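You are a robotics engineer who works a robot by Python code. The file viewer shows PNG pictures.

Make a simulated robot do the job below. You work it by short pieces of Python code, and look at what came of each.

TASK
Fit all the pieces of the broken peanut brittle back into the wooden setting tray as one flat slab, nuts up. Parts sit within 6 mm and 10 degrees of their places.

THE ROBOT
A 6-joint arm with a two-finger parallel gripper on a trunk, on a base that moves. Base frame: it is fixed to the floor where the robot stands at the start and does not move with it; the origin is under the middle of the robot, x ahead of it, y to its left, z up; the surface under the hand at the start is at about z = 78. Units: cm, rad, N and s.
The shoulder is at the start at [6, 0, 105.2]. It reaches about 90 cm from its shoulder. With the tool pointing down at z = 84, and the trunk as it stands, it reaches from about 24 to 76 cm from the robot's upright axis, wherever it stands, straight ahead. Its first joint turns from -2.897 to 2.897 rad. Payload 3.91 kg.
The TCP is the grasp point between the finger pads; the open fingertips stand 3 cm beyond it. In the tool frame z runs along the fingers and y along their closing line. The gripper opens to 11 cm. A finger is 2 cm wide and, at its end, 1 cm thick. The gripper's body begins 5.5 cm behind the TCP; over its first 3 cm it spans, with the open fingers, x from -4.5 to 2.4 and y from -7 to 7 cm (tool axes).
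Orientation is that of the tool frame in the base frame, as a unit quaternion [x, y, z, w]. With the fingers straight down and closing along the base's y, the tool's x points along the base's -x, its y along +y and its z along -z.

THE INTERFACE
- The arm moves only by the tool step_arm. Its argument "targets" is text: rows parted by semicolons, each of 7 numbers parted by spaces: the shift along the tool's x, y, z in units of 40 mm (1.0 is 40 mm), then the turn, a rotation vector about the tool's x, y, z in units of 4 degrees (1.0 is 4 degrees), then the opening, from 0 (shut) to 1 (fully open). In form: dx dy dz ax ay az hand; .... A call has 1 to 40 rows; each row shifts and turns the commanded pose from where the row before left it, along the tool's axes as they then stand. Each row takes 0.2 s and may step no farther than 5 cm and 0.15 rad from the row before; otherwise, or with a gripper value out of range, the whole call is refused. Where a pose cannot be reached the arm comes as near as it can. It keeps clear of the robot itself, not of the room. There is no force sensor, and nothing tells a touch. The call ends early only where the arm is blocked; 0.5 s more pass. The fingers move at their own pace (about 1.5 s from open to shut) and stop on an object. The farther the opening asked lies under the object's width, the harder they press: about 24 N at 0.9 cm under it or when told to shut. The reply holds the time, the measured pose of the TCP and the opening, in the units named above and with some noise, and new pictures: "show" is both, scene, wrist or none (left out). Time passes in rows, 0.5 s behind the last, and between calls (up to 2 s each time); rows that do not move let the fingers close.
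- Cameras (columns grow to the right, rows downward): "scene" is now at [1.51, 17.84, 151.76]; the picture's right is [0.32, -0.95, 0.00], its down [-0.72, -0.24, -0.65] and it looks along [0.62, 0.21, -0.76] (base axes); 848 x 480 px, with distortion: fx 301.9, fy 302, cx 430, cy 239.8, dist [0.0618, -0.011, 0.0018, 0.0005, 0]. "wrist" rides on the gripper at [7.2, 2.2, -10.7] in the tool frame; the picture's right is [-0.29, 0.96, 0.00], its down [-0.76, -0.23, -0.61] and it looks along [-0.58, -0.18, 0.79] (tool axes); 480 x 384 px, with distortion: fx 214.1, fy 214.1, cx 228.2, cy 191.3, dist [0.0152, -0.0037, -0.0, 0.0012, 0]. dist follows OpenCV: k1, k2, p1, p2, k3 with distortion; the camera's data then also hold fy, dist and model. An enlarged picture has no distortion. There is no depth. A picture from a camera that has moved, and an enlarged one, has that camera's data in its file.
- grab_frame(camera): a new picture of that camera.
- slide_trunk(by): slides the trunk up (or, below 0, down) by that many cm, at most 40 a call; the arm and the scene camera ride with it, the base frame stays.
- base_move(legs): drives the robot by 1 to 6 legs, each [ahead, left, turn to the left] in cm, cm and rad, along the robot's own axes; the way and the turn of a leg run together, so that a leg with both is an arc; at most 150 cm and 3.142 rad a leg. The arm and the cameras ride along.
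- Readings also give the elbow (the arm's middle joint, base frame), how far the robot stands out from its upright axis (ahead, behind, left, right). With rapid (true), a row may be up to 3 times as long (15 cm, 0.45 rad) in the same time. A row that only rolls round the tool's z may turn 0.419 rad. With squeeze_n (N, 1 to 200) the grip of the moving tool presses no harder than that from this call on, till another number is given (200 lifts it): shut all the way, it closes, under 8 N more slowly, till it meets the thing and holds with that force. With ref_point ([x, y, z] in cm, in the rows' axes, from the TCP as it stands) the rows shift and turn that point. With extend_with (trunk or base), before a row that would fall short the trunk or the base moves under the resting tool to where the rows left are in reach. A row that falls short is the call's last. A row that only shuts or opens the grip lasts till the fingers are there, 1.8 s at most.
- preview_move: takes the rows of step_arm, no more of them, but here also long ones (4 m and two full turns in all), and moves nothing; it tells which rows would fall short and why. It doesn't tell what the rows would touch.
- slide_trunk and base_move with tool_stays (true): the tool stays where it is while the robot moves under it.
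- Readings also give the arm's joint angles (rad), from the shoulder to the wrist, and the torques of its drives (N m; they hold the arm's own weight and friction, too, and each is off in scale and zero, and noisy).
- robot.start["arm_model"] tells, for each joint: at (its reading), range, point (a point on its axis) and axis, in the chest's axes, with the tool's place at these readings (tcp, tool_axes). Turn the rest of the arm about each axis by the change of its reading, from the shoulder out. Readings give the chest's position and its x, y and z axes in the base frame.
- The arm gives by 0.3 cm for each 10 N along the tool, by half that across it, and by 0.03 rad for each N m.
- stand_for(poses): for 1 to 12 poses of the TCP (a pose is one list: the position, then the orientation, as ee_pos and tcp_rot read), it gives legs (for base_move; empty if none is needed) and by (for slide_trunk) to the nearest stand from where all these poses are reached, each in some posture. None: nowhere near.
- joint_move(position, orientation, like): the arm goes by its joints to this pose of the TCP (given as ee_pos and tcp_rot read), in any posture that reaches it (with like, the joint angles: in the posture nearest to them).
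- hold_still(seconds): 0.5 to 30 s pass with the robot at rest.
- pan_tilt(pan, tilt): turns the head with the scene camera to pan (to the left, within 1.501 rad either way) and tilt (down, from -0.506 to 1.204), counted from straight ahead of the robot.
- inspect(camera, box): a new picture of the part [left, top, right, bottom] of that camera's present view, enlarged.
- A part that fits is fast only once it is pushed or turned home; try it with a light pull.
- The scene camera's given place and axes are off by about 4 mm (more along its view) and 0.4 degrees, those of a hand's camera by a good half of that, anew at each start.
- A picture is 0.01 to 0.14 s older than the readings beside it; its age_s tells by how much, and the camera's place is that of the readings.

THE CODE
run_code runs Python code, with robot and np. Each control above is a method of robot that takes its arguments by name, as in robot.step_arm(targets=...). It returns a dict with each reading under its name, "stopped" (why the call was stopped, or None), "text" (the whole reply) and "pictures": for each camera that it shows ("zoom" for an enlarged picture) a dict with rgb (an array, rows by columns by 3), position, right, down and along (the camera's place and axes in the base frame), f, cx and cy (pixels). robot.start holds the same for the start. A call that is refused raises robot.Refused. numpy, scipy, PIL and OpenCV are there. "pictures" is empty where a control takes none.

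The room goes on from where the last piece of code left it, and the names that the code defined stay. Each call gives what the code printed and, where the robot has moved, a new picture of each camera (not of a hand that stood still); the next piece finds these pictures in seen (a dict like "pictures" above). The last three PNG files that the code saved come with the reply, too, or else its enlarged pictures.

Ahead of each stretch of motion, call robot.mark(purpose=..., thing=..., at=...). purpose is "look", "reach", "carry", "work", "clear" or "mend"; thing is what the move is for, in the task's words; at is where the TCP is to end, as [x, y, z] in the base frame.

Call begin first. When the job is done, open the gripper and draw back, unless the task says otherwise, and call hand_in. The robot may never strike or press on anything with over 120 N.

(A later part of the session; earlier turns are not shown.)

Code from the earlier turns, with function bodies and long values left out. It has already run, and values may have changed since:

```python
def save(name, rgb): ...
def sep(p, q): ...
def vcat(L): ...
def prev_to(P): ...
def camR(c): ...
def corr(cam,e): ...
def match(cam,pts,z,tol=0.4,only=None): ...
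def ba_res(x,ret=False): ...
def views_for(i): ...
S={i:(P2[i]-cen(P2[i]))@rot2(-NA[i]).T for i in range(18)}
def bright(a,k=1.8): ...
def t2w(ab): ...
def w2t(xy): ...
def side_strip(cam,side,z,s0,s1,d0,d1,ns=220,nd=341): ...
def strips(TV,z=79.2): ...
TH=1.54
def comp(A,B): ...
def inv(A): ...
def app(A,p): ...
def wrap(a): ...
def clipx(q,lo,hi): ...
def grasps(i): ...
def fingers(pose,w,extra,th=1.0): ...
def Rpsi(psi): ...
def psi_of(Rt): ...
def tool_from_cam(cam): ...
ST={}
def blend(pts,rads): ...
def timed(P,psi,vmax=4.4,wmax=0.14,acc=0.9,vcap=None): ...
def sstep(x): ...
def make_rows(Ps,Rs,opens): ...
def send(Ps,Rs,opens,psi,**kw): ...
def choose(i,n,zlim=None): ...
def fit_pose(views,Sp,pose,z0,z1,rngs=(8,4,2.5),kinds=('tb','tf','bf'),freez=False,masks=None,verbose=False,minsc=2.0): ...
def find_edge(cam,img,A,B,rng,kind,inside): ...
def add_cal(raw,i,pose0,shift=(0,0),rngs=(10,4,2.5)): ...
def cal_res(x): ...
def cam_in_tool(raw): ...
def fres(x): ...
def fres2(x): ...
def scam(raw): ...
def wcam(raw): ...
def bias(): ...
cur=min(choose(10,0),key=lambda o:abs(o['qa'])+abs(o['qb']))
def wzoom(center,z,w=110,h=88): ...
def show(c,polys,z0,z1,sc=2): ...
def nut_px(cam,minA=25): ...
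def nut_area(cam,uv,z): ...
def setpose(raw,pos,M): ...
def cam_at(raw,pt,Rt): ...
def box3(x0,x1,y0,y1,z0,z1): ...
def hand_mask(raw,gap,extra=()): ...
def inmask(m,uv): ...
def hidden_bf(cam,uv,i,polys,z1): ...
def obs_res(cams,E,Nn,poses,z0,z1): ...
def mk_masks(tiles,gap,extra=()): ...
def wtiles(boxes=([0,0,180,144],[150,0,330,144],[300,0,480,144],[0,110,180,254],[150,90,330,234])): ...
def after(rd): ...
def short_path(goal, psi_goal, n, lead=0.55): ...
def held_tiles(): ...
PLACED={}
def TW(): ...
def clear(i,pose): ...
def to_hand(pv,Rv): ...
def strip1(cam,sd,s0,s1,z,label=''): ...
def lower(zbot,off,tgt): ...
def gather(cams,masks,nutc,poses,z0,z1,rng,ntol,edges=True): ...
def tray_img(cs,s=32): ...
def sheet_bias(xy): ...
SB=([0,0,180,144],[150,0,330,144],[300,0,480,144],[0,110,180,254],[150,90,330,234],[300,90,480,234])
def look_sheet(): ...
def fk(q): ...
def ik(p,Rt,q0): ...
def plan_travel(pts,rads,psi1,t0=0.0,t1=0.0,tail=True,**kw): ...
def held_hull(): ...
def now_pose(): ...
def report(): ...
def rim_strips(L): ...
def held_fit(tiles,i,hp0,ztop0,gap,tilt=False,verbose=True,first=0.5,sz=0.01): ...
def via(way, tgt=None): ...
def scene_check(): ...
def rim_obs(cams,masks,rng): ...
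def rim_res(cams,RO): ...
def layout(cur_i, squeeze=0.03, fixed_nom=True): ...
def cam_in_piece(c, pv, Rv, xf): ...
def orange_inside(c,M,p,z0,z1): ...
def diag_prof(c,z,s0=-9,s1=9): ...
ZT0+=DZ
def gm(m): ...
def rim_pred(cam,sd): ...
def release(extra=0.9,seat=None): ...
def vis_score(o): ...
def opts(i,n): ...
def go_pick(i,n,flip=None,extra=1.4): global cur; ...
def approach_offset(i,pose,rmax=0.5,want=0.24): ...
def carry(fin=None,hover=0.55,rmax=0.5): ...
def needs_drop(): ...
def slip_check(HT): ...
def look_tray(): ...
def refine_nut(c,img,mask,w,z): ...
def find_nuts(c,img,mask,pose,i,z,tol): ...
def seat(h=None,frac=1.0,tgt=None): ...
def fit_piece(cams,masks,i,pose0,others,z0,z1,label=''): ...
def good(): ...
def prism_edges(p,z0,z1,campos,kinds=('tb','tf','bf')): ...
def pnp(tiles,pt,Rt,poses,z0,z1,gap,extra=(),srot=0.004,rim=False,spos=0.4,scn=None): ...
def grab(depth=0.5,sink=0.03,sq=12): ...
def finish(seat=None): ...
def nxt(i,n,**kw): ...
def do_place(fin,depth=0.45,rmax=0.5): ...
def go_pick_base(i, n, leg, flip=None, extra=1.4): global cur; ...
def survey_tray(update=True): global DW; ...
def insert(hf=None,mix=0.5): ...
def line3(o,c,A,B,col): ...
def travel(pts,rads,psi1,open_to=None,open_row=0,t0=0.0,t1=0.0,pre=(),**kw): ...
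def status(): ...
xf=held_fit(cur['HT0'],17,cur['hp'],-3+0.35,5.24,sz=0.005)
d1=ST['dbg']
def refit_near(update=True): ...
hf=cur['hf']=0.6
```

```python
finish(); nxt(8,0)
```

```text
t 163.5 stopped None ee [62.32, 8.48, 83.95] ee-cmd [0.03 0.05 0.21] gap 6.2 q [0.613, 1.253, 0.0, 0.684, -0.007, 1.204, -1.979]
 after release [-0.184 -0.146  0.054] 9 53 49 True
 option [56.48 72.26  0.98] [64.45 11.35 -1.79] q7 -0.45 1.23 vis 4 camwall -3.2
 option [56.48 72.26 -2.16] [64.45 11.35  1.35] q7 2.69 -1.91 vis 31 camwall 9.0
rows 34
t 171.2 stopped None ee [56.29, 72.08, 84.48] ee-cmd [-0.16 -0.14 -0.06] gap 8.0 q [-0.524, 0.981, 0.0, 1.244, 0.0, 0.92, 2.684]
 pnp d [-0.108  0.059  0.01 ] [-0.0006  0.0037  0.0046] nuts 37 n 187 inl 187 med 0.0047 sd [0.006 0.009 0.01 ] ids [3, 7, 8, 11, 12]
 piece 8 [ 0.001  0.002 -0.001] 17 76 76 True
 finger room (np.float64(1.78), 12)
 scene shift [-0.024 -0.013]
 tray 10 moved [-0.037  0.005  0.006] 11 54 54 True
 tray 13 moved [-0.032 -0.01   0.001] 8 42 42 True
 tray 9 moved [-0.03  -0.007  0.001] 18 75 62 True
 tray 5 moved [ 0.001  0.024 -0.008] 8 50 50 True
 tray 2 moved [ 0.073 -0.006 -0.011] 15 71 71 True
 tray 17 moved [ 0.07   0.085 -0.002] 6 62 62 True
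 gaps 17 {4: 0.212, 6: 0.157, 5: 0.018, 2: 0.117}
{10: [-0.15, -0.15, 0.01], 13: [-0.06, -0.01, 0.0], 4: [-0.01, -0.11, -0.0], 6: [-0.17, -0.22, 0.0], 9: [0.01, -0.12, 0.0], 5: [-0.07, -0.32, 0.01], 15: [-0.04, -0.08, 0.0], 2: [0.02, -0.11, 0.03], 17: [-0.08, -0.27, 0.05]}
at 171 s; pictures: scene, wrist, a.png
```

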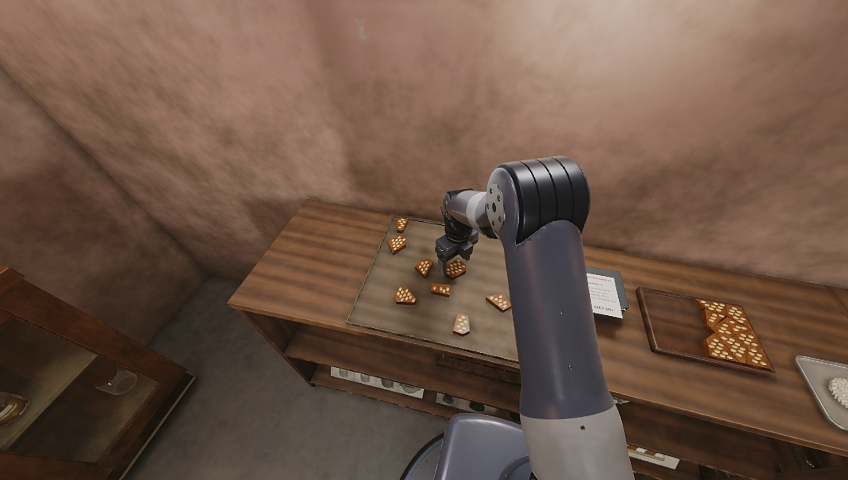

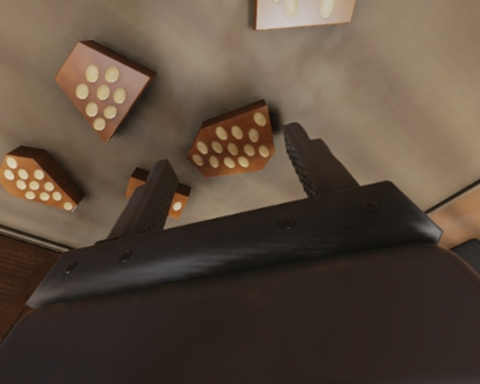

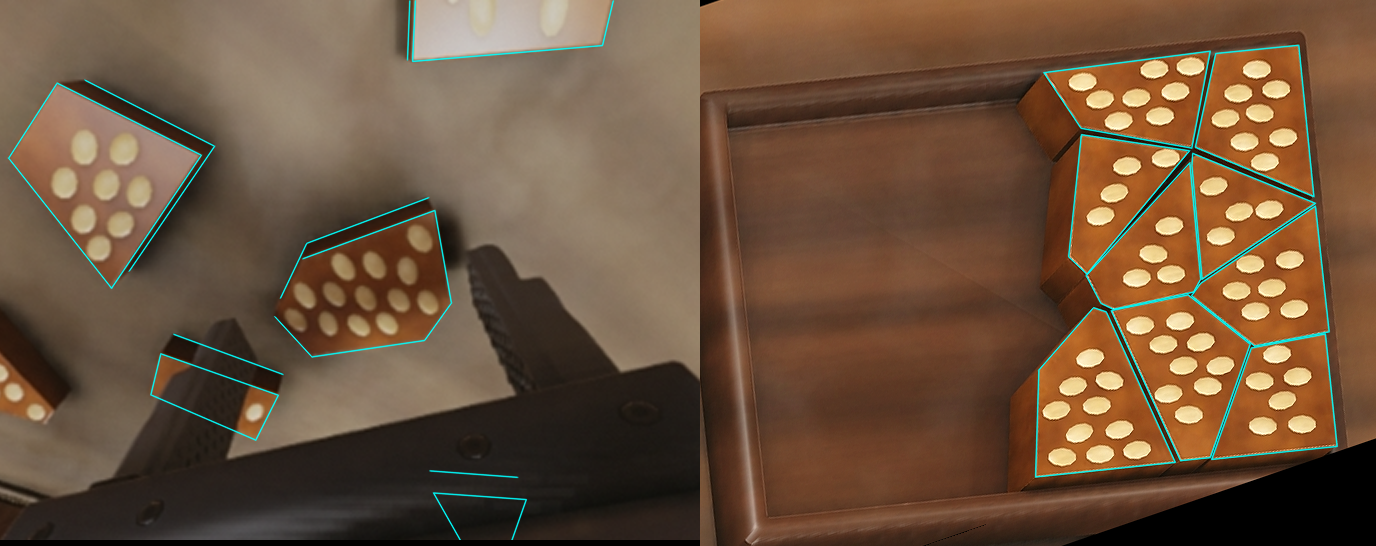

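```python
def release(extra=0.9,seat=None,soft=2.5):
    i=cur['i']; p0=ST['p'].copy(); psi=ST['psi']
    robot.mark(purpose='clear',thing='peanut brittle piece',at=[float(v) for v in ST['p']+[0,0,3]])
    rd=send([p0,p0,p0],[Rpsi(psi)]*3,[0.,0.,(cur['w']+extra)/11],psi,squeeze_n=soft)
    (top,zt_),_=now_pose(); TL=wtiles(SB)+held_tiles(); cams=[cam_at(t,ST['pv'],ST['Rv']) for t in TL]
    o=fit_piece(cams,mk_masks(TL,rd['finger_gap']),i,top,PLACED,ZT0,ZT0+TH); print(' after release',np.round(o['pose']-top,3),o['nuts'],o['n'],o['inl'],o['ok'])
    PLACED[i]=o['pose'] if o['ok'] else top
    ST['dbg']=TL[-1]['rgb']; return o
BIAS_T=np.array([0.35,0.0,0.3]); BIAS_M=np.array([0.34,0.1,0.3])
do_place((0.0,-0.13),depth=0.45)
```

```text
t 173.3 stopped None ee [56.25, 72.25, 82.85] ee-cmd [-0.31  0.09 -0.06] gap 6.56 q [-0.525, 1.012, 0.0, 1.241, -0.005, 0.89, 2.698]
 pnp d [0.037 0.029 0.044] [-0.0038  0.0032  0.0018] nuts 20 n 108 inl 108 med 0.0041 sd [0.01  0.01  0.029] ids [3, 7, 11, 12]
 held d [ 0.01  -0.013  0.     0.002  0.     0.   ] depth 0.378 nuts 26 n 97 inl 96 med 0.004
 width 6.62 gap 6.56
target [-0.   -0.13  0.  ] {2: 0.067, 17: 0.201, 'rim0': 0.124} entry [-0.13  0.15] {2: 0.26, 17: 0.311, 'rim0': 0.257}
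rows 34
t 181.2 stopped None ee [63.93, 11.5, 85.46] ee-cmd [-0.05  0.15  0.28] gap 6.56 q [0.559, 1.216, 0.0, 0.71, -0.012, 1.213, -1.908]
 slip 0.005 of 9 nuts
 pnp d [-0.163  0.156  0.246] [-0.0075  0.0053  0.003 ] nuts 43 n 202 inl 198 med 0.006 sd [0.009 0.01  0.011] ids [2, 4, 5, 6, 9, 15, 17]
  scene nuts 9 n 40 med 0.01 depth change -0.018
  rims {0: (10, 0.02), 2: (11, 0.001)}
 now-target [-0.32   0.279  0.003] bottom over floor 2.32 tips over tops 1.96 gaps {2: 0.476, 17: 0.427, 'rim0': 0.421} bias [0.157 0.156 0.546]
 shift [ 0.232 -0.246 -1.687] -0.003
t 183.2 stopped None ee [64.31, 11.15, 83.75] ee-cmd [0.1  0.04 0.26] gap 6.56 q [0.56, 1.258, 0.0, 0.677, -0.012, 1.204, -1.909]
 slip 0.006 of 8 nuts
 pnp d [ 0.02  -0.077 -0.078] [-0.0071  0.0058  0.0065] nuts 41 n 179 inl 178 med 0.0073 sd [0.007 0.008 0.013] ids [2, 4, 5, 6, 9, 15, 17]
  scene nuts 9 n 40 med 0.01 depth change 0.004
  rims {0: (8, 0.02), 2: (9, 0.061)}
 now-target [ 0.021 -0.072  0.004] bottom over floor 0.56 tips over tops 0.19 gaps {2: -0.002, 17: 0.126, 'rim0': 0.117} bias [0.269 0.051 0.468]
at 183 s; pictures: scene, wrist, a.png
```

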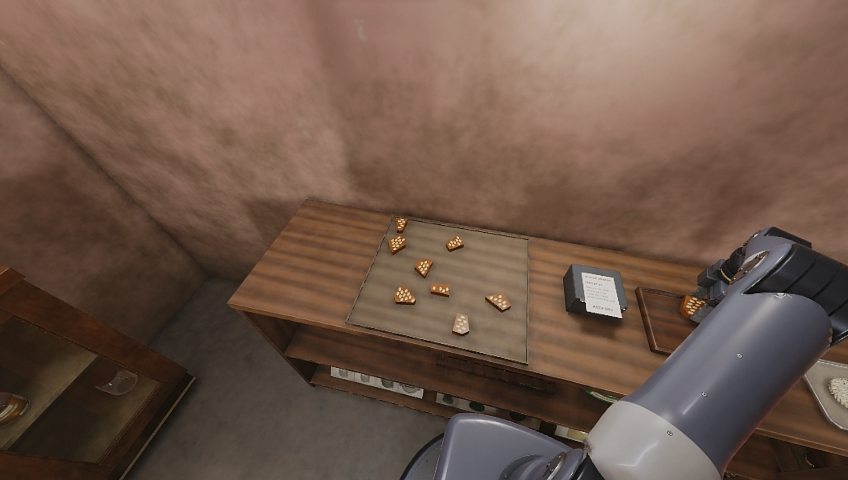

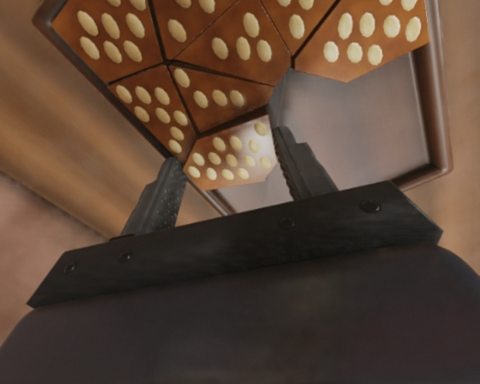

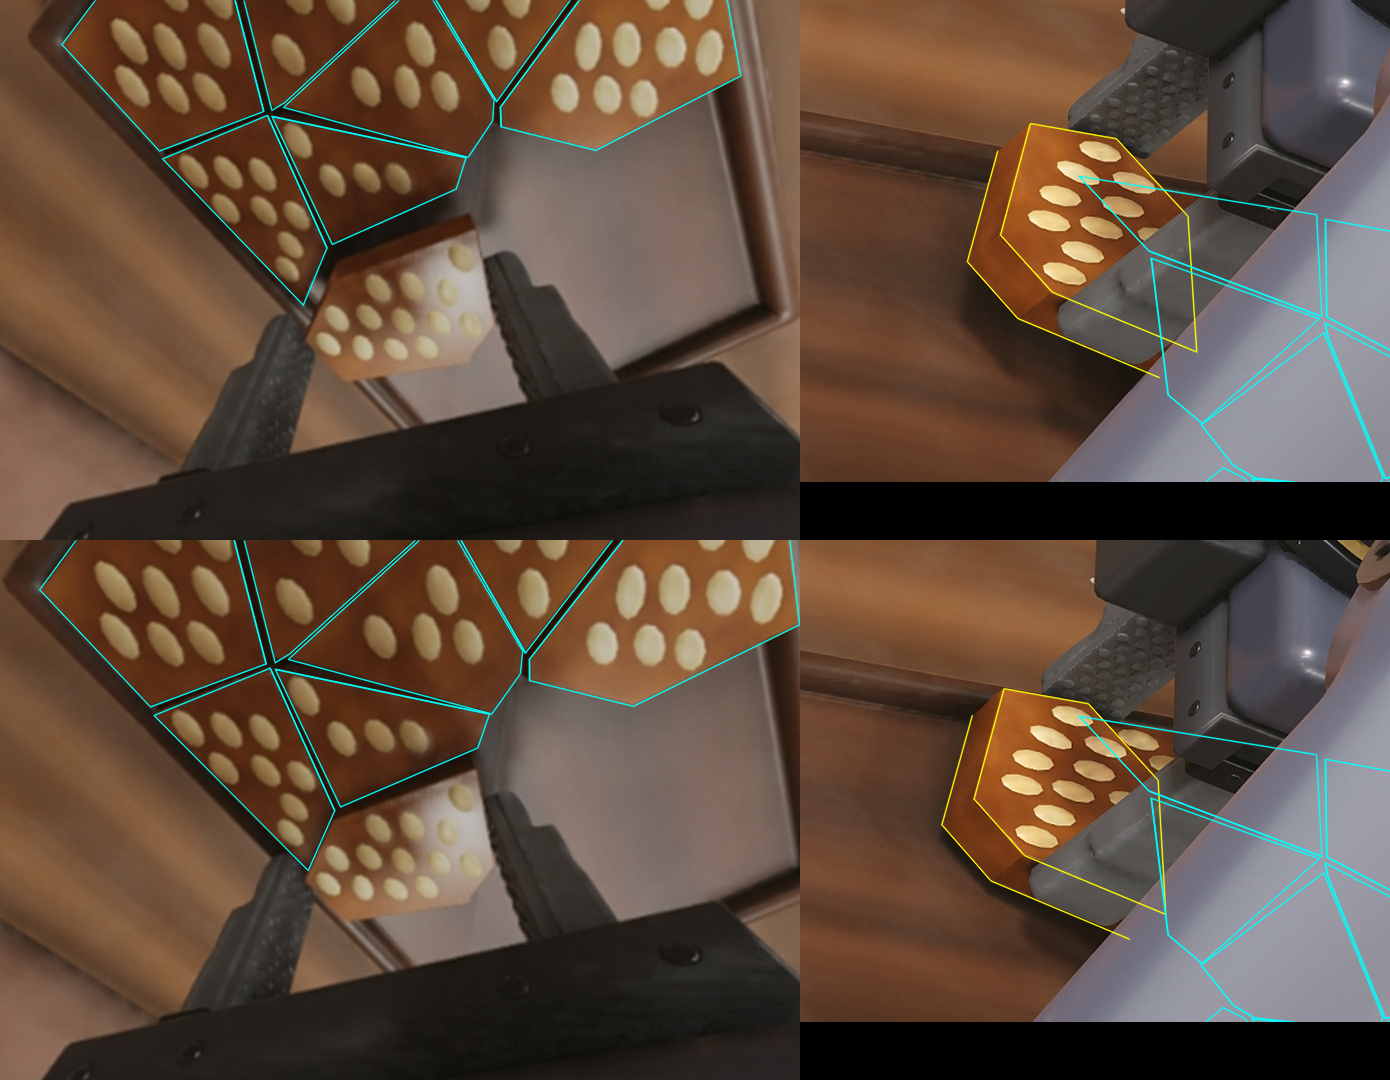

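```python
BIAS_T=np.array([0.3,0.05,0.4]); BIAS_M=np.array([0.3,0.08,0.4])
finish(); nxt(1,0)
```

```text
t 184.1 stopped None ee [64.35, 11.24, 83.74] ee-cmd [0.14 0.13 0.25] gap 7.5 q [0.562, 1.257, 0.0, 0.684, -0.005, 1.196, -1.913]
 after release [-0.056 -0.043 -0.013] 18 66 64 True
 option [59.9  91.82  0.47] [58.84 12.06 -0.72] q7 0.28 0.12 vis 11 camwall -0.6
 option [59.9  91.82  3.62] [58.84 12.06  2.42] q7 -2.86 -3.02 vis 44 camwall 17.1
rows 28
t 190.9 stopped None ee [59.69, 91.66, 84.34] ee-cmd [-0.26 -0.11 -0.2 ] gap 6.62 q [-0.749, 1.41, 0.0, 0.333, -0.002, 1.403, 0.271]
 pnp d [-0.061 -0.054 -0.021] [-0.0068  0.0013  0.0059] nuts 23 n 125 inl 125 med 0.0039 sd [0.011 0.006 0.014] ids [0, 1, 3, 7]
 piece 1 [-0.003  0.     0.   ] 14 71 71 True
 finger room (np.float64(4.23), 0)
 scene shift [0.002 0.01 ]
 tray 2 moved [ 0.021 -0.031 -0.012] 15 64 64 True
 tray 8 moved [0.052 0.029 0.012] 24 114 114 True
 gaps 8 {2: 0.061, 17: 0.125, 'rim0': 0.114}
{10: [-0.15, -0.15, 0.01], 13: [-0.06, -0.01, 0.0], 4: [-0.01, -0.11, -0.0], 6: [-0.17, -0.22, 0.0], 9: [0.01, -0.11, 0.0], 5: [-0.07, -0.32, 0.01], 15: [-0.04, -0.08, 0.0], 2: [0.04, -0.14, 0.01], 17: [-0.08, -0.27, 0.05], 8: [0.01, -0.22, 0.0]}
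at 191 s; pictures: scene, wrist, a.png
```

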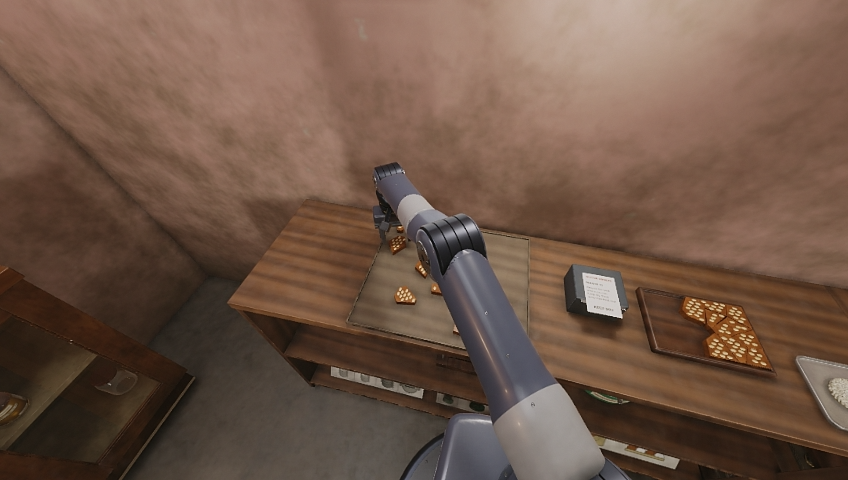

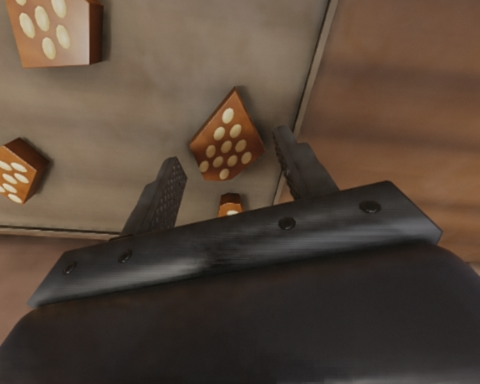

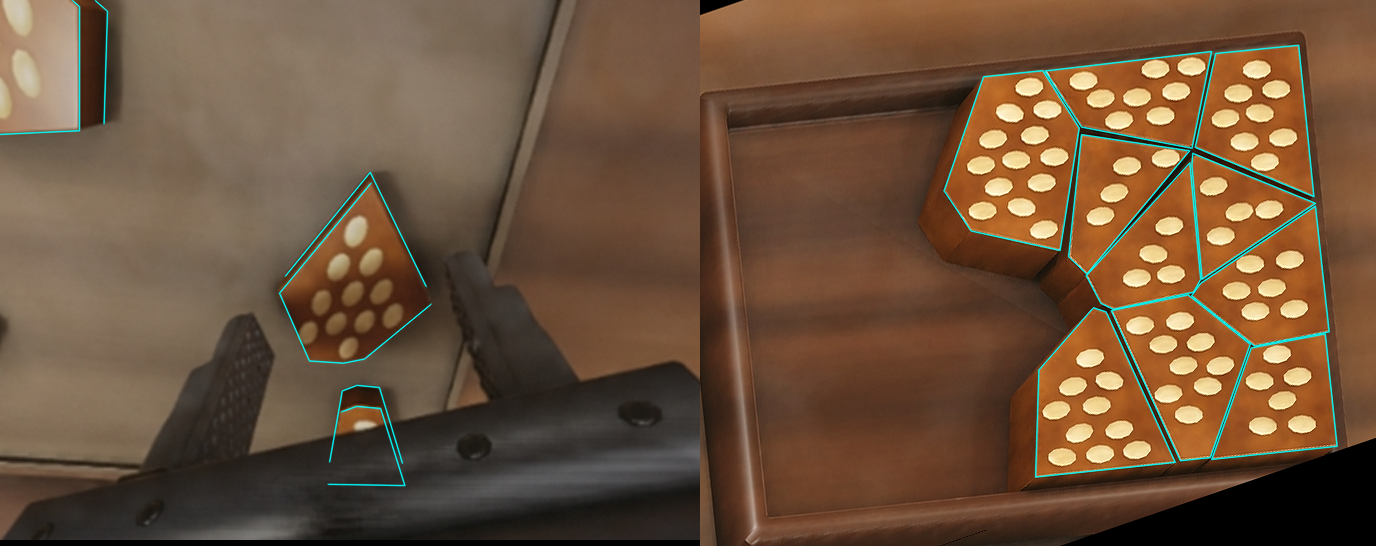

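```python
do_place((0.0,-0.15),depth=0.45,rmax=0.6)
```

```text
t 193.2 stopped None ee [59.77, 91.74, 83.06] ee-cmd [-0.24 -0.08  0.11] gap 5.24 q [-0.749, 1.435, 0.0, 0.33, -0.002, 1.381, 0.278]
 pnp d [-0.013  0.068  0.148] [-0.0046 -0.0001  0.004 ] nuts 4 n 33 inl 33 med 0.0045 sd [0.018 0.029 0.024] ids [0, 3, 7]
 held d [-0.055 -0.021  0.002  0.009  0.     0.   ] depth 0.281 nuts 20 n 86 inl 86 med 0.0042
 width 5.3 gap 5.24
Traceback (most recent call last):
  File "code80", line 2, in <module>
    do_place((0.0,-0.15),depth=0.45,rmax=0.6)
    ~~~~~~~~^^^^^^^^^^^^^^^^^^^^^^^^^^^^^^^^^
  File "code64", line 3, in do_place
    assert grab(depth)
           ~~~~^^^^^^^
AssertionError
at 193 s; pictures: scene, wrist, 693_zoom.png, 694_zoom.png, 695_zoom.png
```

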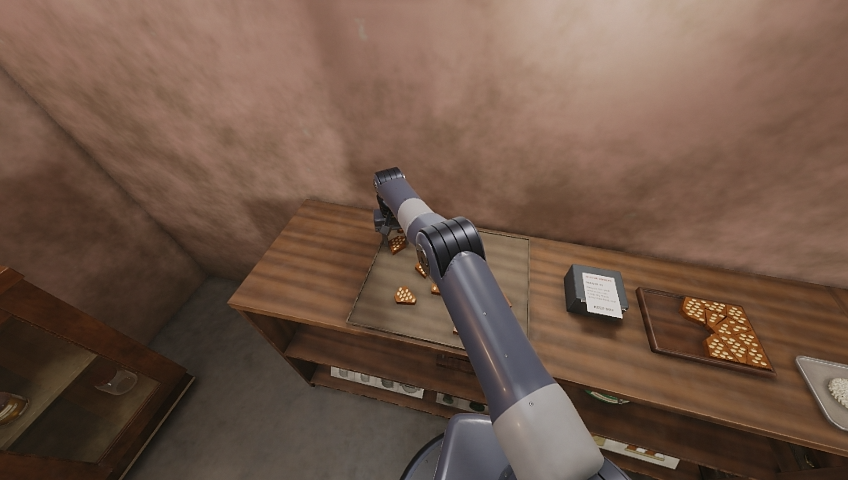

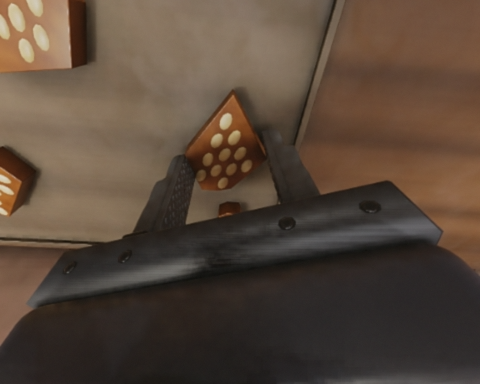

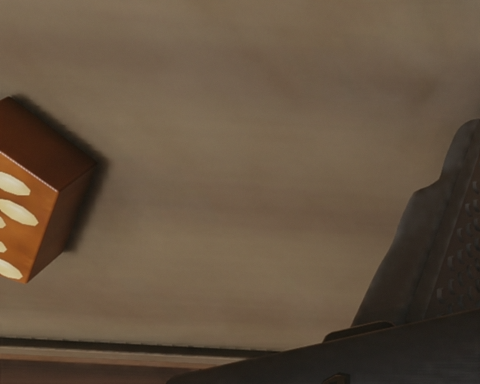

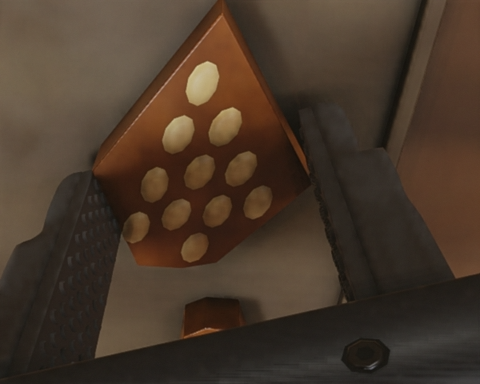

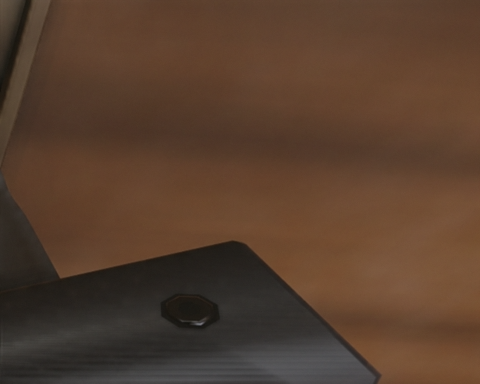

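```python
def place_rest(fin,rmax=0.5):
    carry(fin=fin,rmax=rmax); d1=ST['dbg']; save('a.png',d1)
    assert good() and min(list(clear(cur['i'],cur['tgt']+np.r_[cur['off'],0]).values())+[1])>0.2
    insert(); save('a.png',vcat([d1,ST['dbg']]))
place_rest((0.0,-0.15),0.6)
```

```text
target [-0.   -0.15  0.  ] {5: 0.282, 15: 0.122, 17: 0.212, 8: 0.169} entry [-0.03  0.2 ] {5: 0.476, 15: 0.239, 17: 0.381, 8: 0.255}
rows 28
t 199.8 stopped None ee [58.62, 11.95, 85.45] ee-cmd [ 0.06 -0.08  0.28] gap 5.24 q [0.6, 1.086, 0.0, 0.988, -0.01, 1.068, 0.126]
 slip 0.001 of 10 nuts
 pnp d [-0.016 -0.105  0.008] [-0.0086  0.0057  0.0026] nuts 16 n 83 inl 83 med 0.0027 sd [0.015 0.008 0.015] ids [5, 8, 13, 15, 17]
  scene nuts 11 n 49 med 0.017 depth change 0.011
  rims {0: (8, 0.03), 1: (3, -0.014), 2: (11, -0.042)}
 now-target [-0.08   0.071  0.003] bottom over floor 2.11 tips over tops 1.82 gaps {5: 0.371, 15: 0.105, 17: 0.315, 8: 0.272} bias [ 0.284 -0.055  0.408]
 shift [ 0.076 -0.133 -1.549] -0.0026
t 201.4 stopped None ee [58.74, 11.98, 83.88] ee-cmd [0.1  0.08 0.25] gap 5.24 q [0.599, 1.115, 0.0, 0.979, -0.01, 1.045, 0.127]
 slip 0.001 of 10 nuts
 pnp d [ 0.054  0.098 -0.022] [-0.008   0.0055  0.0044] nuts 11 n 74 inl 74 med 0.0059 sd [0.015 0.01  0.017] ids [5, 8, 9, 13, 15, 17]
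  scene nuts 11 n 53 med 0.012 depth change -0.001
  rims {1: (3, -0.019), 2: (11, -0.049)}
 now-target [0.059 0.105 0.002] bottom over floor 0.54 tips over tops 0.25 gaps {5: 0.338, 15: 0.223, 17: 0.24, 8: 0.143} bias [0.346 0.11  0.386]
at 201 s; pictures: scene, wrist, a.png
```

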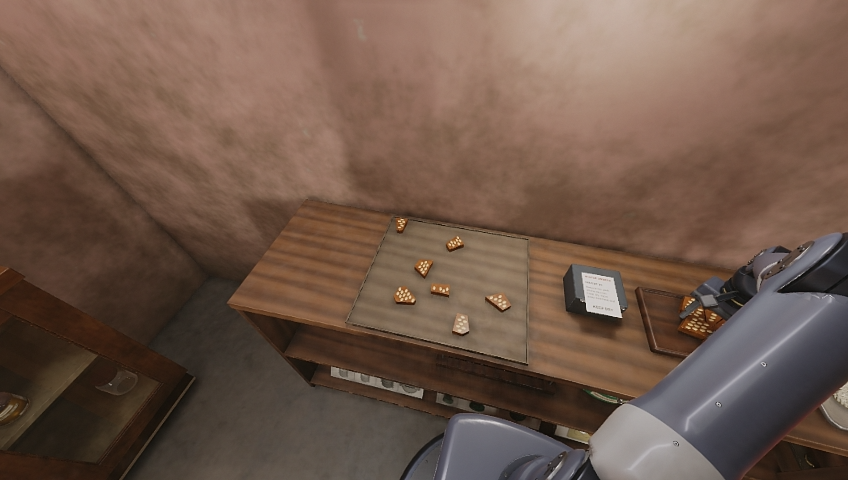

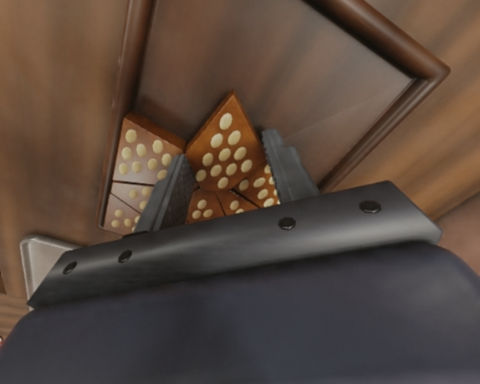

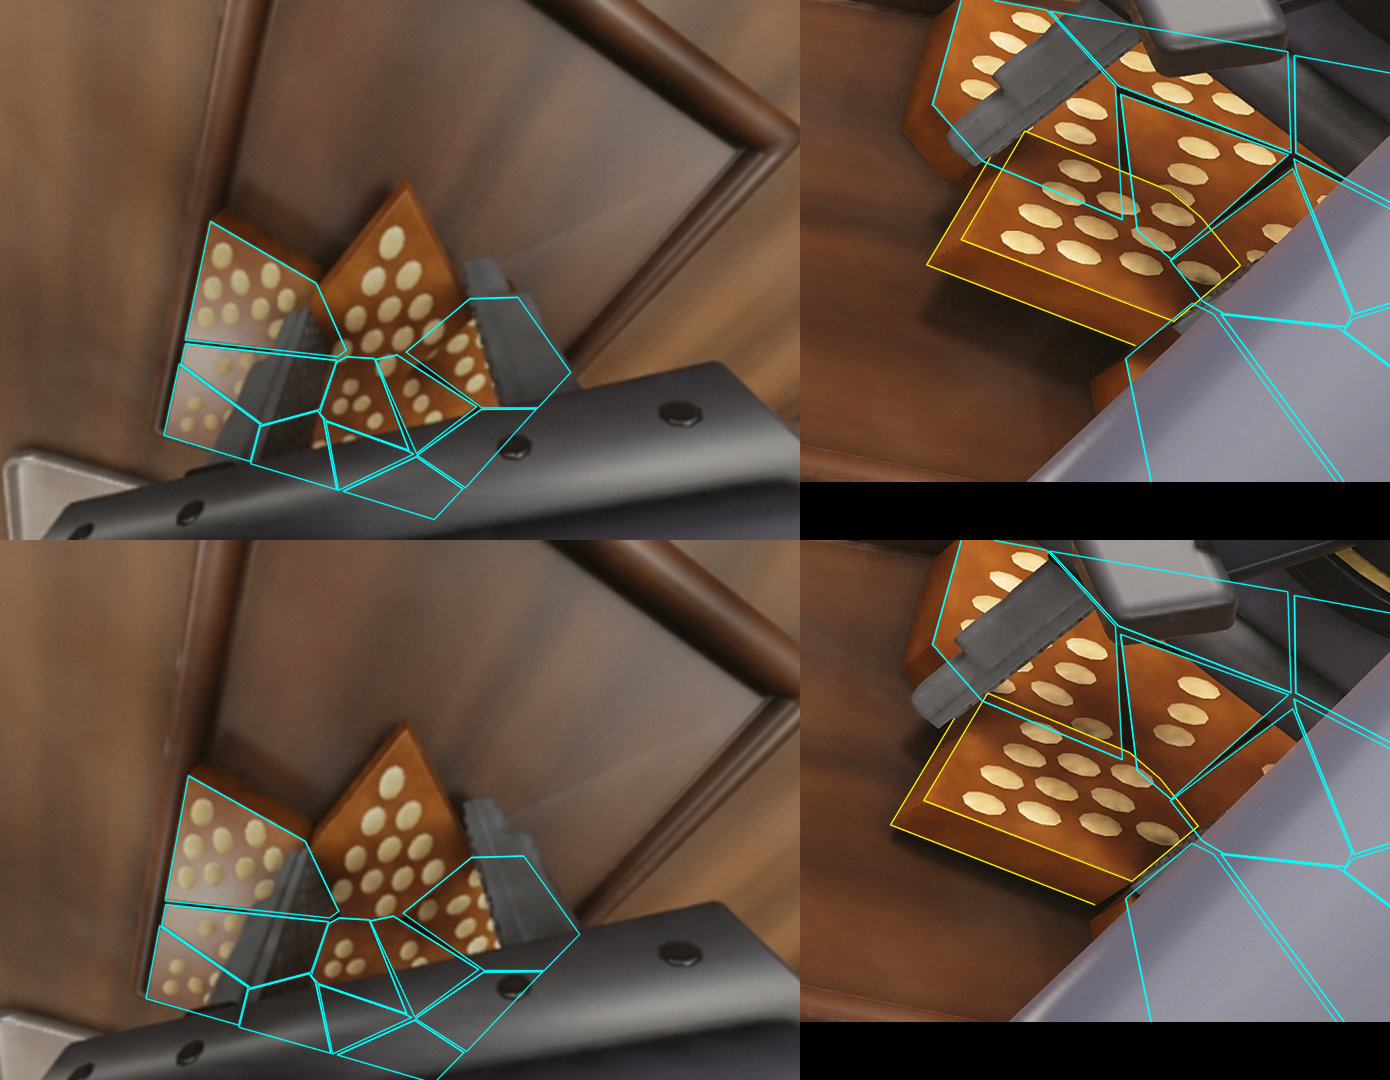

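```python
def release(extra=0.9,seat=None,soft=2.5):
    i=cur['i']; p0=ST['p'].copy(); psi=ST['psi']; Ps=[p0,p0]
    if seat is not None:
        (top,zt_),(bot,zb_)=now_pose(); now=(top+bot)/2; d=np.r_[cur['tgt'][:2]-now[:2],ZT0+seat-zb_]; print(' seat',np.round(d,3))
        Ps=[p0+d*0.7,p0+d,p0+d]; ST['pv']=ST['pv']+d
    else: robot.mark(purpose='clear',thing='peanut brittle piece',at=[float(v) for v in ST['p']+[0,0,3]])
    rd=send(Ps+[Ps[-1]],[Rpsi(psi)]*(len(Ps)+1),[0.]*len(Ps)+[(cur['w']+extra)/11],psi,squeeze_n=soft)
    (top,zt_),_=now_pose(); TL=wtiles(SB)+held_tiles(); cams=[cam_at(t,ST['pv'],ST['Rv']) for t in TL]
    o=fit_piece(cams,mk_masks(TL,rd['finger_gap']),i,top,PLACED,ZT0,ZT0+TH); print(' after release',np.round(o['pose']-top,3),o['nuts'],o['n'],o['inl'],o['ok'])
    PLACED[i]=o['pose'] if o['ok'] else top
    ST['dbg']=TL[-1]['rgb']; return o
finish(seat=0.55); nxt(14,0)
```

```text
seat [-0.055 -0.099  0.011]
t 202.5 stopped None ee [58.61, 11.82, 83.95] ee-cmd [0.03 0.02 0.31] gap 6.23 q [0.606, 1.114, 0.0, 0.984, -0.003, 1.04, 0.117]
 after release [ 0.016  0.087 -0.003] 25 118 116 True
 option [49.69 57.92  2.15] [54.17 13.33  1.41] q7 -1.84 -2.04 vis 60 camwall -0.9
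 option [49.69 57.92 -0.99] [54.17 13.33 -1.73] q7 1.3 1.1 vis 28 camwall -9.7
rows 20
t 207.3 stopped None ee [49.62, 58.01, 84.58] ee-cmd [0.03 0.12 0.04] gap 6.23 q [-0.311, 0.768, 0.0, 1.707, -0.003, 0.67, 1.302]
 pnp d [-0.009  0.213  0.163] [-0.0008  0.0011  0.0024] nuts 9 n 57 inl 57 med 0.0031 sd [0.017 0.018 0.026] ids [14, 16]
 piece 14 [ 0. -0.  0.] 9 56 56 True
 finger room (np.float64(8.46), 16)
 scene shift [ 0.006 -0.01 ]
 tray 1 moved [-0.064 -0.095  0.   ] 19 104 101 True
 gaps 1 {5: 0.302, 15: 0.096, 17: 0.245, 8: 0.211}
{10: [-0.15, -0.15, 0.01], 13: [-0.06, -0.01, 0.0], 4: [-0.01, -0.11, -0.0], 6: [-0.17, -0.22, 0.0], 9: [0.01, -0.11, 0.0], 5: [-0.07, -0.32, 0.01], 15: [-0.04, -0.08, 0.0], 2: [0.04, -0.14, 0.01], 17: [-0.08, -0.27, 0.05], 8: [0.01, -0.22, 0.0], 1: [-0.04, -0.15, -0.0]}
at 207 s; pictures: scene, wrist, a.png
```

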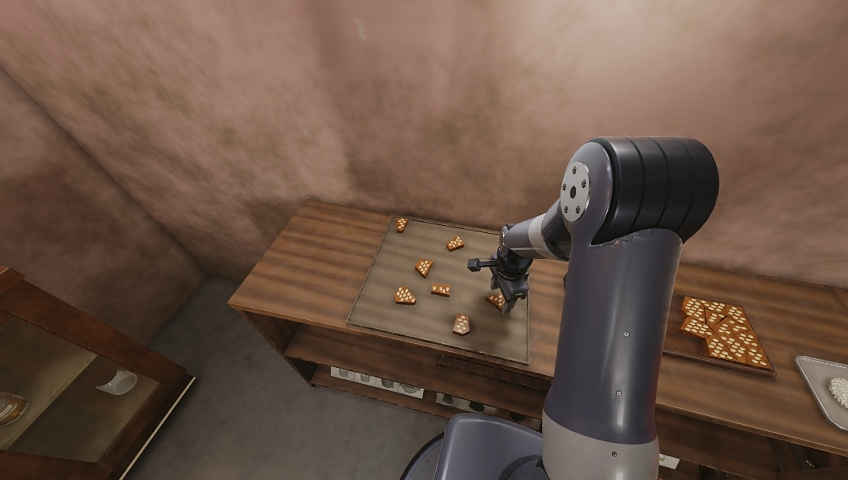

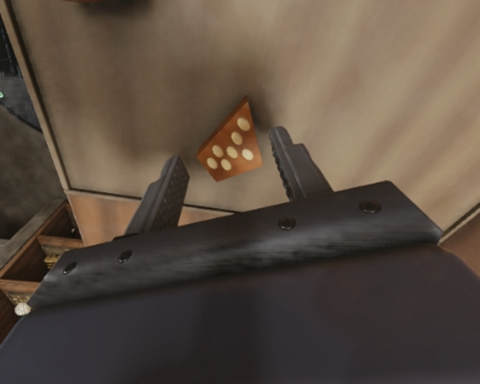

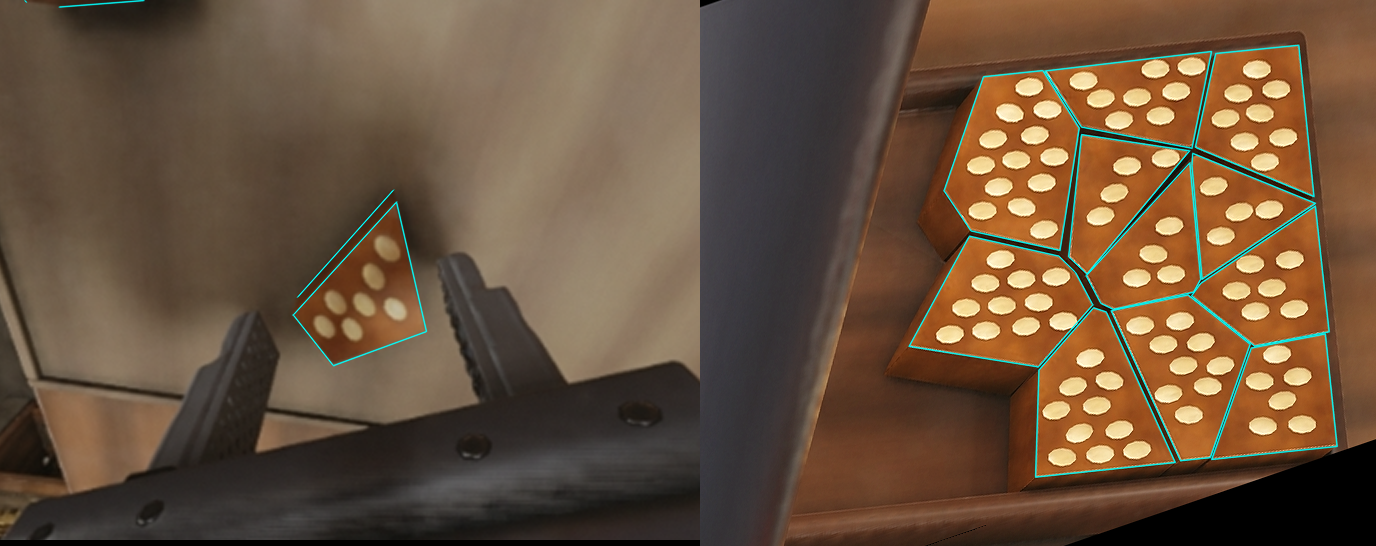

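```python
def do_place(fin,depth=0.47,rmax=0.5):
    ok=grab(depth); assert abs(cur['gap']-cur['w'])<0.2 and cur['depth']>0.26
    place_rest(fin,rmax)
do_place((0.0,-0.13),rmax=1.0)
```

```text
t 209.5 stopped None ee [49.6, 57.83, 83.01] ee-cmd [0.   0.15 0.27] gap 4.71 q [-0.304, 0.808, 0.0, 1.705, -0.009, 0.632, 1.299]
 pnp d [0. 0. 0.] [0. 0. 0.] nuts 0 n 0 inl 0 med None sd [0.4 0.4 0.4] ids []
 held d [-0.103 -0.017 -0.002 -0.175  0.    -0.   ] depth 0.295 nuts 14 n 70 inl 70 med 0.0028
 width 4.81 gap 4.71
target [-0.   -0.13  0.  ] {15: 0.101, 1: 0.098, 'rim2': 0.118} entry [0.01 0.2 ] {15: 0.3, 1: 0.135, 'rim2': 0.133}
rows 20
t 214.5 stopped None ee [53.99, 13.14, 85.3] ee-cmd [ 0.11 -0.11  0.14] gap 4.71 q [0.63, 0.988, 0.0, 1.196, -0.005, 0.96, 1.094]
 slip 0.004 of 7 nuts
 pnp d [ 0.199 -0.072 -0.022] [-0.0032  0.0047  0.0038] nuts 45 n 226 inl 225 med 0.0042 sd [0.008 0.011 0.019] ids [1, 2, 5, 8, 15, 17]
  scene nuts 5 n 25 med 0.013 depth change 0.051
  rims {0: (9, 0.02), 1: (2, -0.063)}
 now-target [0.193 0.147 0.004] bottom over floor 2.12 tips over tops 1.77 gaps {15: 0.241, 1: -0.07, 'rim2': 0.318} bias [ 0.499 -0.022  0.378]
Traceback (most recent call last):
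  File "code83", line 5, in <module>
    do_place((0.0,-0.13),rmax=1.0)
    ~~~~~~~~^^^^^^^^^^^^^^^^^^^^^^
  File "code83", line 4, in do_place
    place_rest(fin,rmax)
    ~~~~~~~~~~^^^^^^^^^^
  File "code81", line 4, in place_rest
    assert good() and min(list(clear(cur['i'],cur['tgt']+np.r_[cur['off'],0]).values())+[1])>0.2
           ^^^^^^^^^^^^^^^^^^^^^^^^^^^^^^^^^^^^^^^^^^^^^^^^^^^^^^^^^^^^^^^^^^^^^^^^^^^^^^^^^^^^^
AssertionError
at 214 s; pictures: scene, wrist, a.png
```

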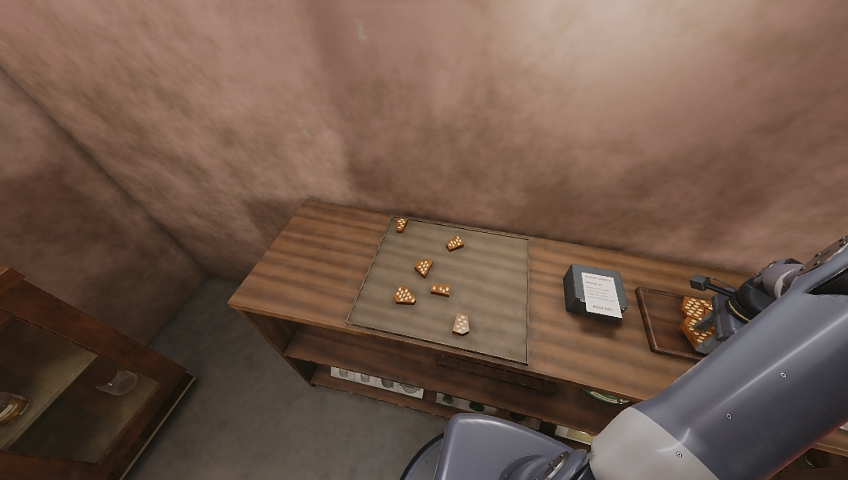

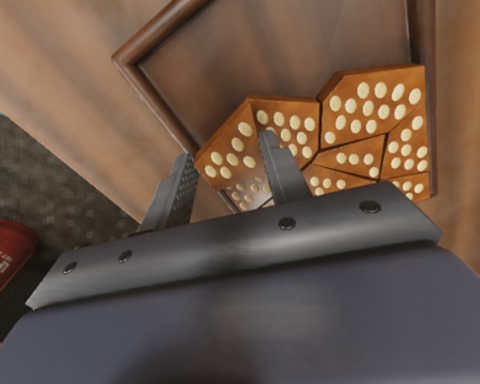

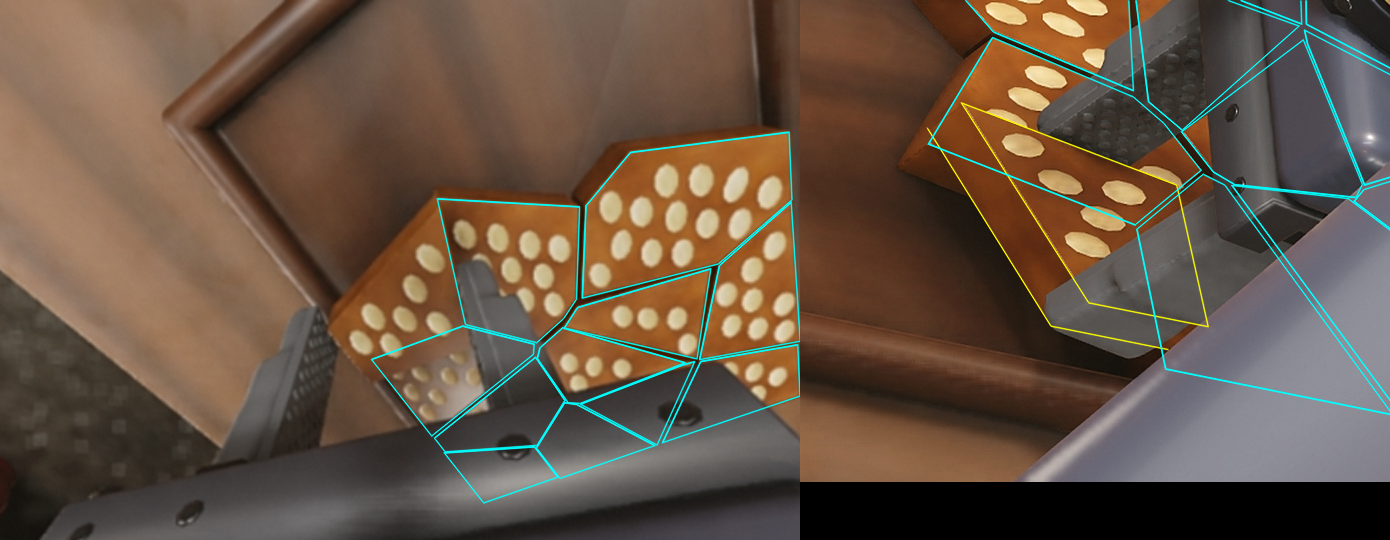

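```python
hf=cur['hf']=cur['depth']+0.28
via([(0.1,0.5,2.05),(0.03,0.75,1.85),(0.03,0.8,1.55),(0.08,0.8,1.3),(0.15,0.8,1.15),(0.15,0.75,0.85),(0.12,0.55,hf),(0.07,0.25,hf),(0.03,0.02,hf),(0.02,-0.05,hf)])
look_tray(); refit_near(); save('a.png',ST['dbg'])
```

```text
shift [-0.164 -0.191 -1.493] -0.0038
t 216.6 stopped None ee [53.86, 12.94, 84.07] ee-cmd [ 0.15 -0.12  0.4 ] gap 4.71 q [0.637, 1.011, 0.0, 1.203, -0.002, 0.929, 1.087]
 slip 0.003 of 7 nuts
 pnp d [-0.121  0.068  0.131] [-0.0025  0.0043  0.0077] nuts 46 n 204 inl 204 med 0.0039 sd [0.006 0.011 0.019] ids [1, 2, 5, 8, 15, 17]
  scene nuts 5 n 28 med 0.006 depth change -0.003
  rims {0: (9, 0.02), 1: (2, -0.052), 2: (6, -0.092)}
 now-target [-0.091  0.024  0.004] bottom over floor 0.75 tips over tops 0.41 gaps {15: 0.111, 1: 0.191, 'rim2': 0.023} bias [0.378 0.046 0.509]
  near 15 [-0.056 -0.072 -0.038] 1 3 3 False
  near 1 [ 0.    -0.    -0.003] 16 68 68 True
at 217 s; pictures: scene, wrist, a.png
```

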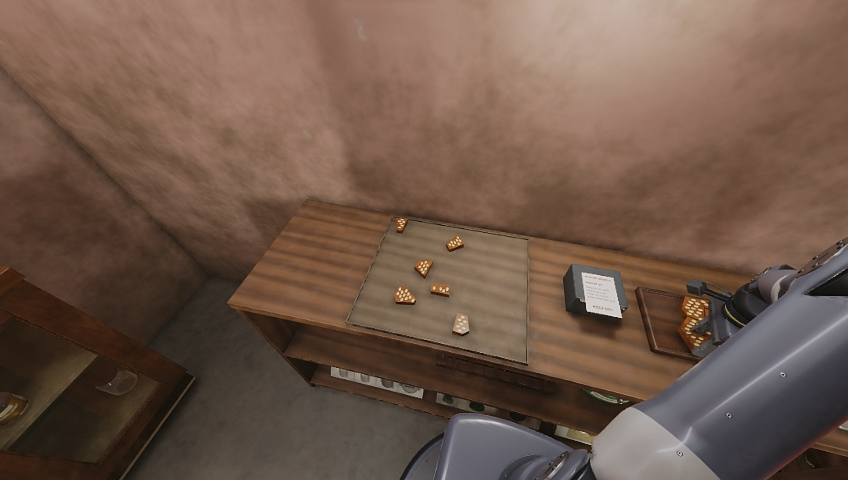

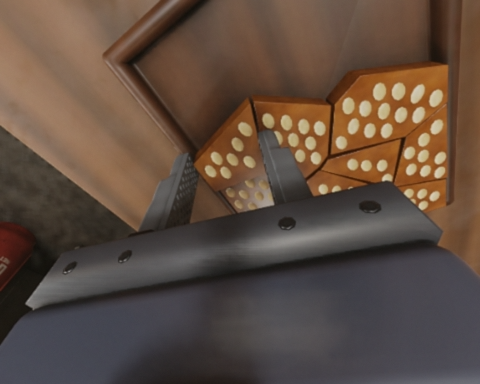

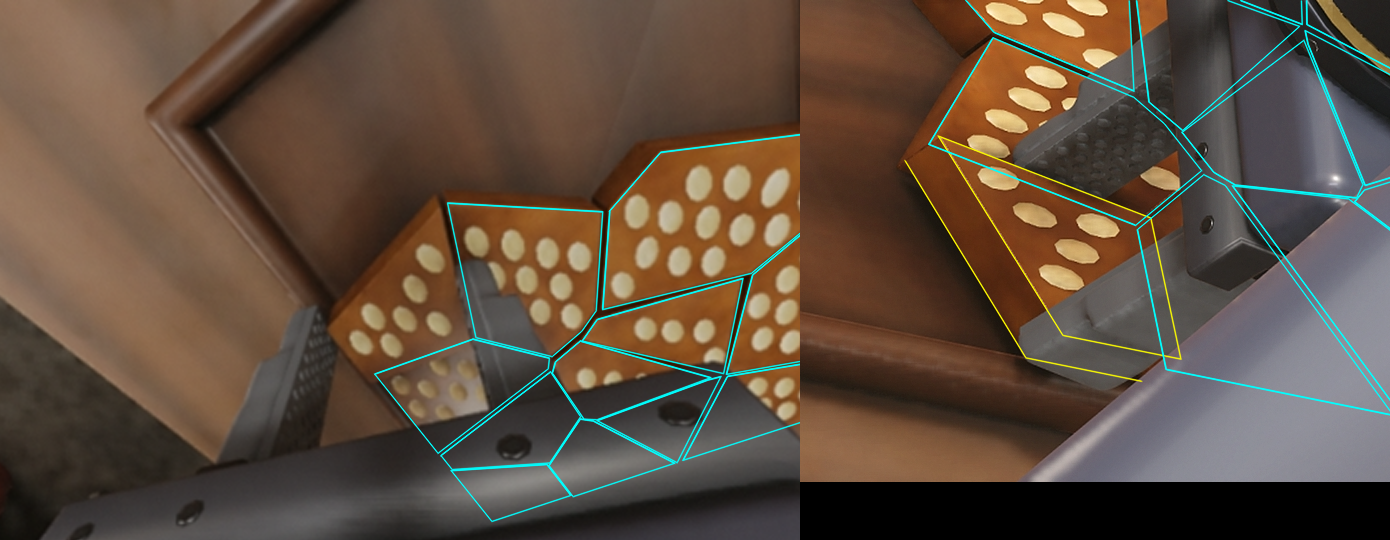

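```python
seat(h=0.62,frac=1.0); save('a.png',ST['dbg'])
```

```text
shift [ 0.095 -0.021 -0.133] -0.0039
t 217.2 stopped None ee [53.94, 12.97, 83.74] ee-cmd [ 0.13 -0.06  0.21] gap 4.7 q [0.635, 1.014, 0.0, 1.203, -0.003, 0.927, 1.098]
 slip 0.002 of 7 nuts
 pnp d [-0.088 -0.011 -0.025] [-0.0034  0.0022  0.0032] nuts 47 n 204 inl 204 med 0.0038 sd [0.006 0.01  0.015] ids [1, 2, 5, 8, 15, 17]
  scene nuts 5 n 28 med 0.009 depth change -0.002
  rims {0: (9, 0.019), 1: (2, -0.059)}
 now-target [-0.081 -0.014 -0.004] bottom over floor 0.59 tips over tops 0.25 gaps {15: 0.071, 1: 0.173, 'rim2': 0.024} bias [0.29  0.036 0.485]
at 217 s; pictures: scene, wrist, a.png
```

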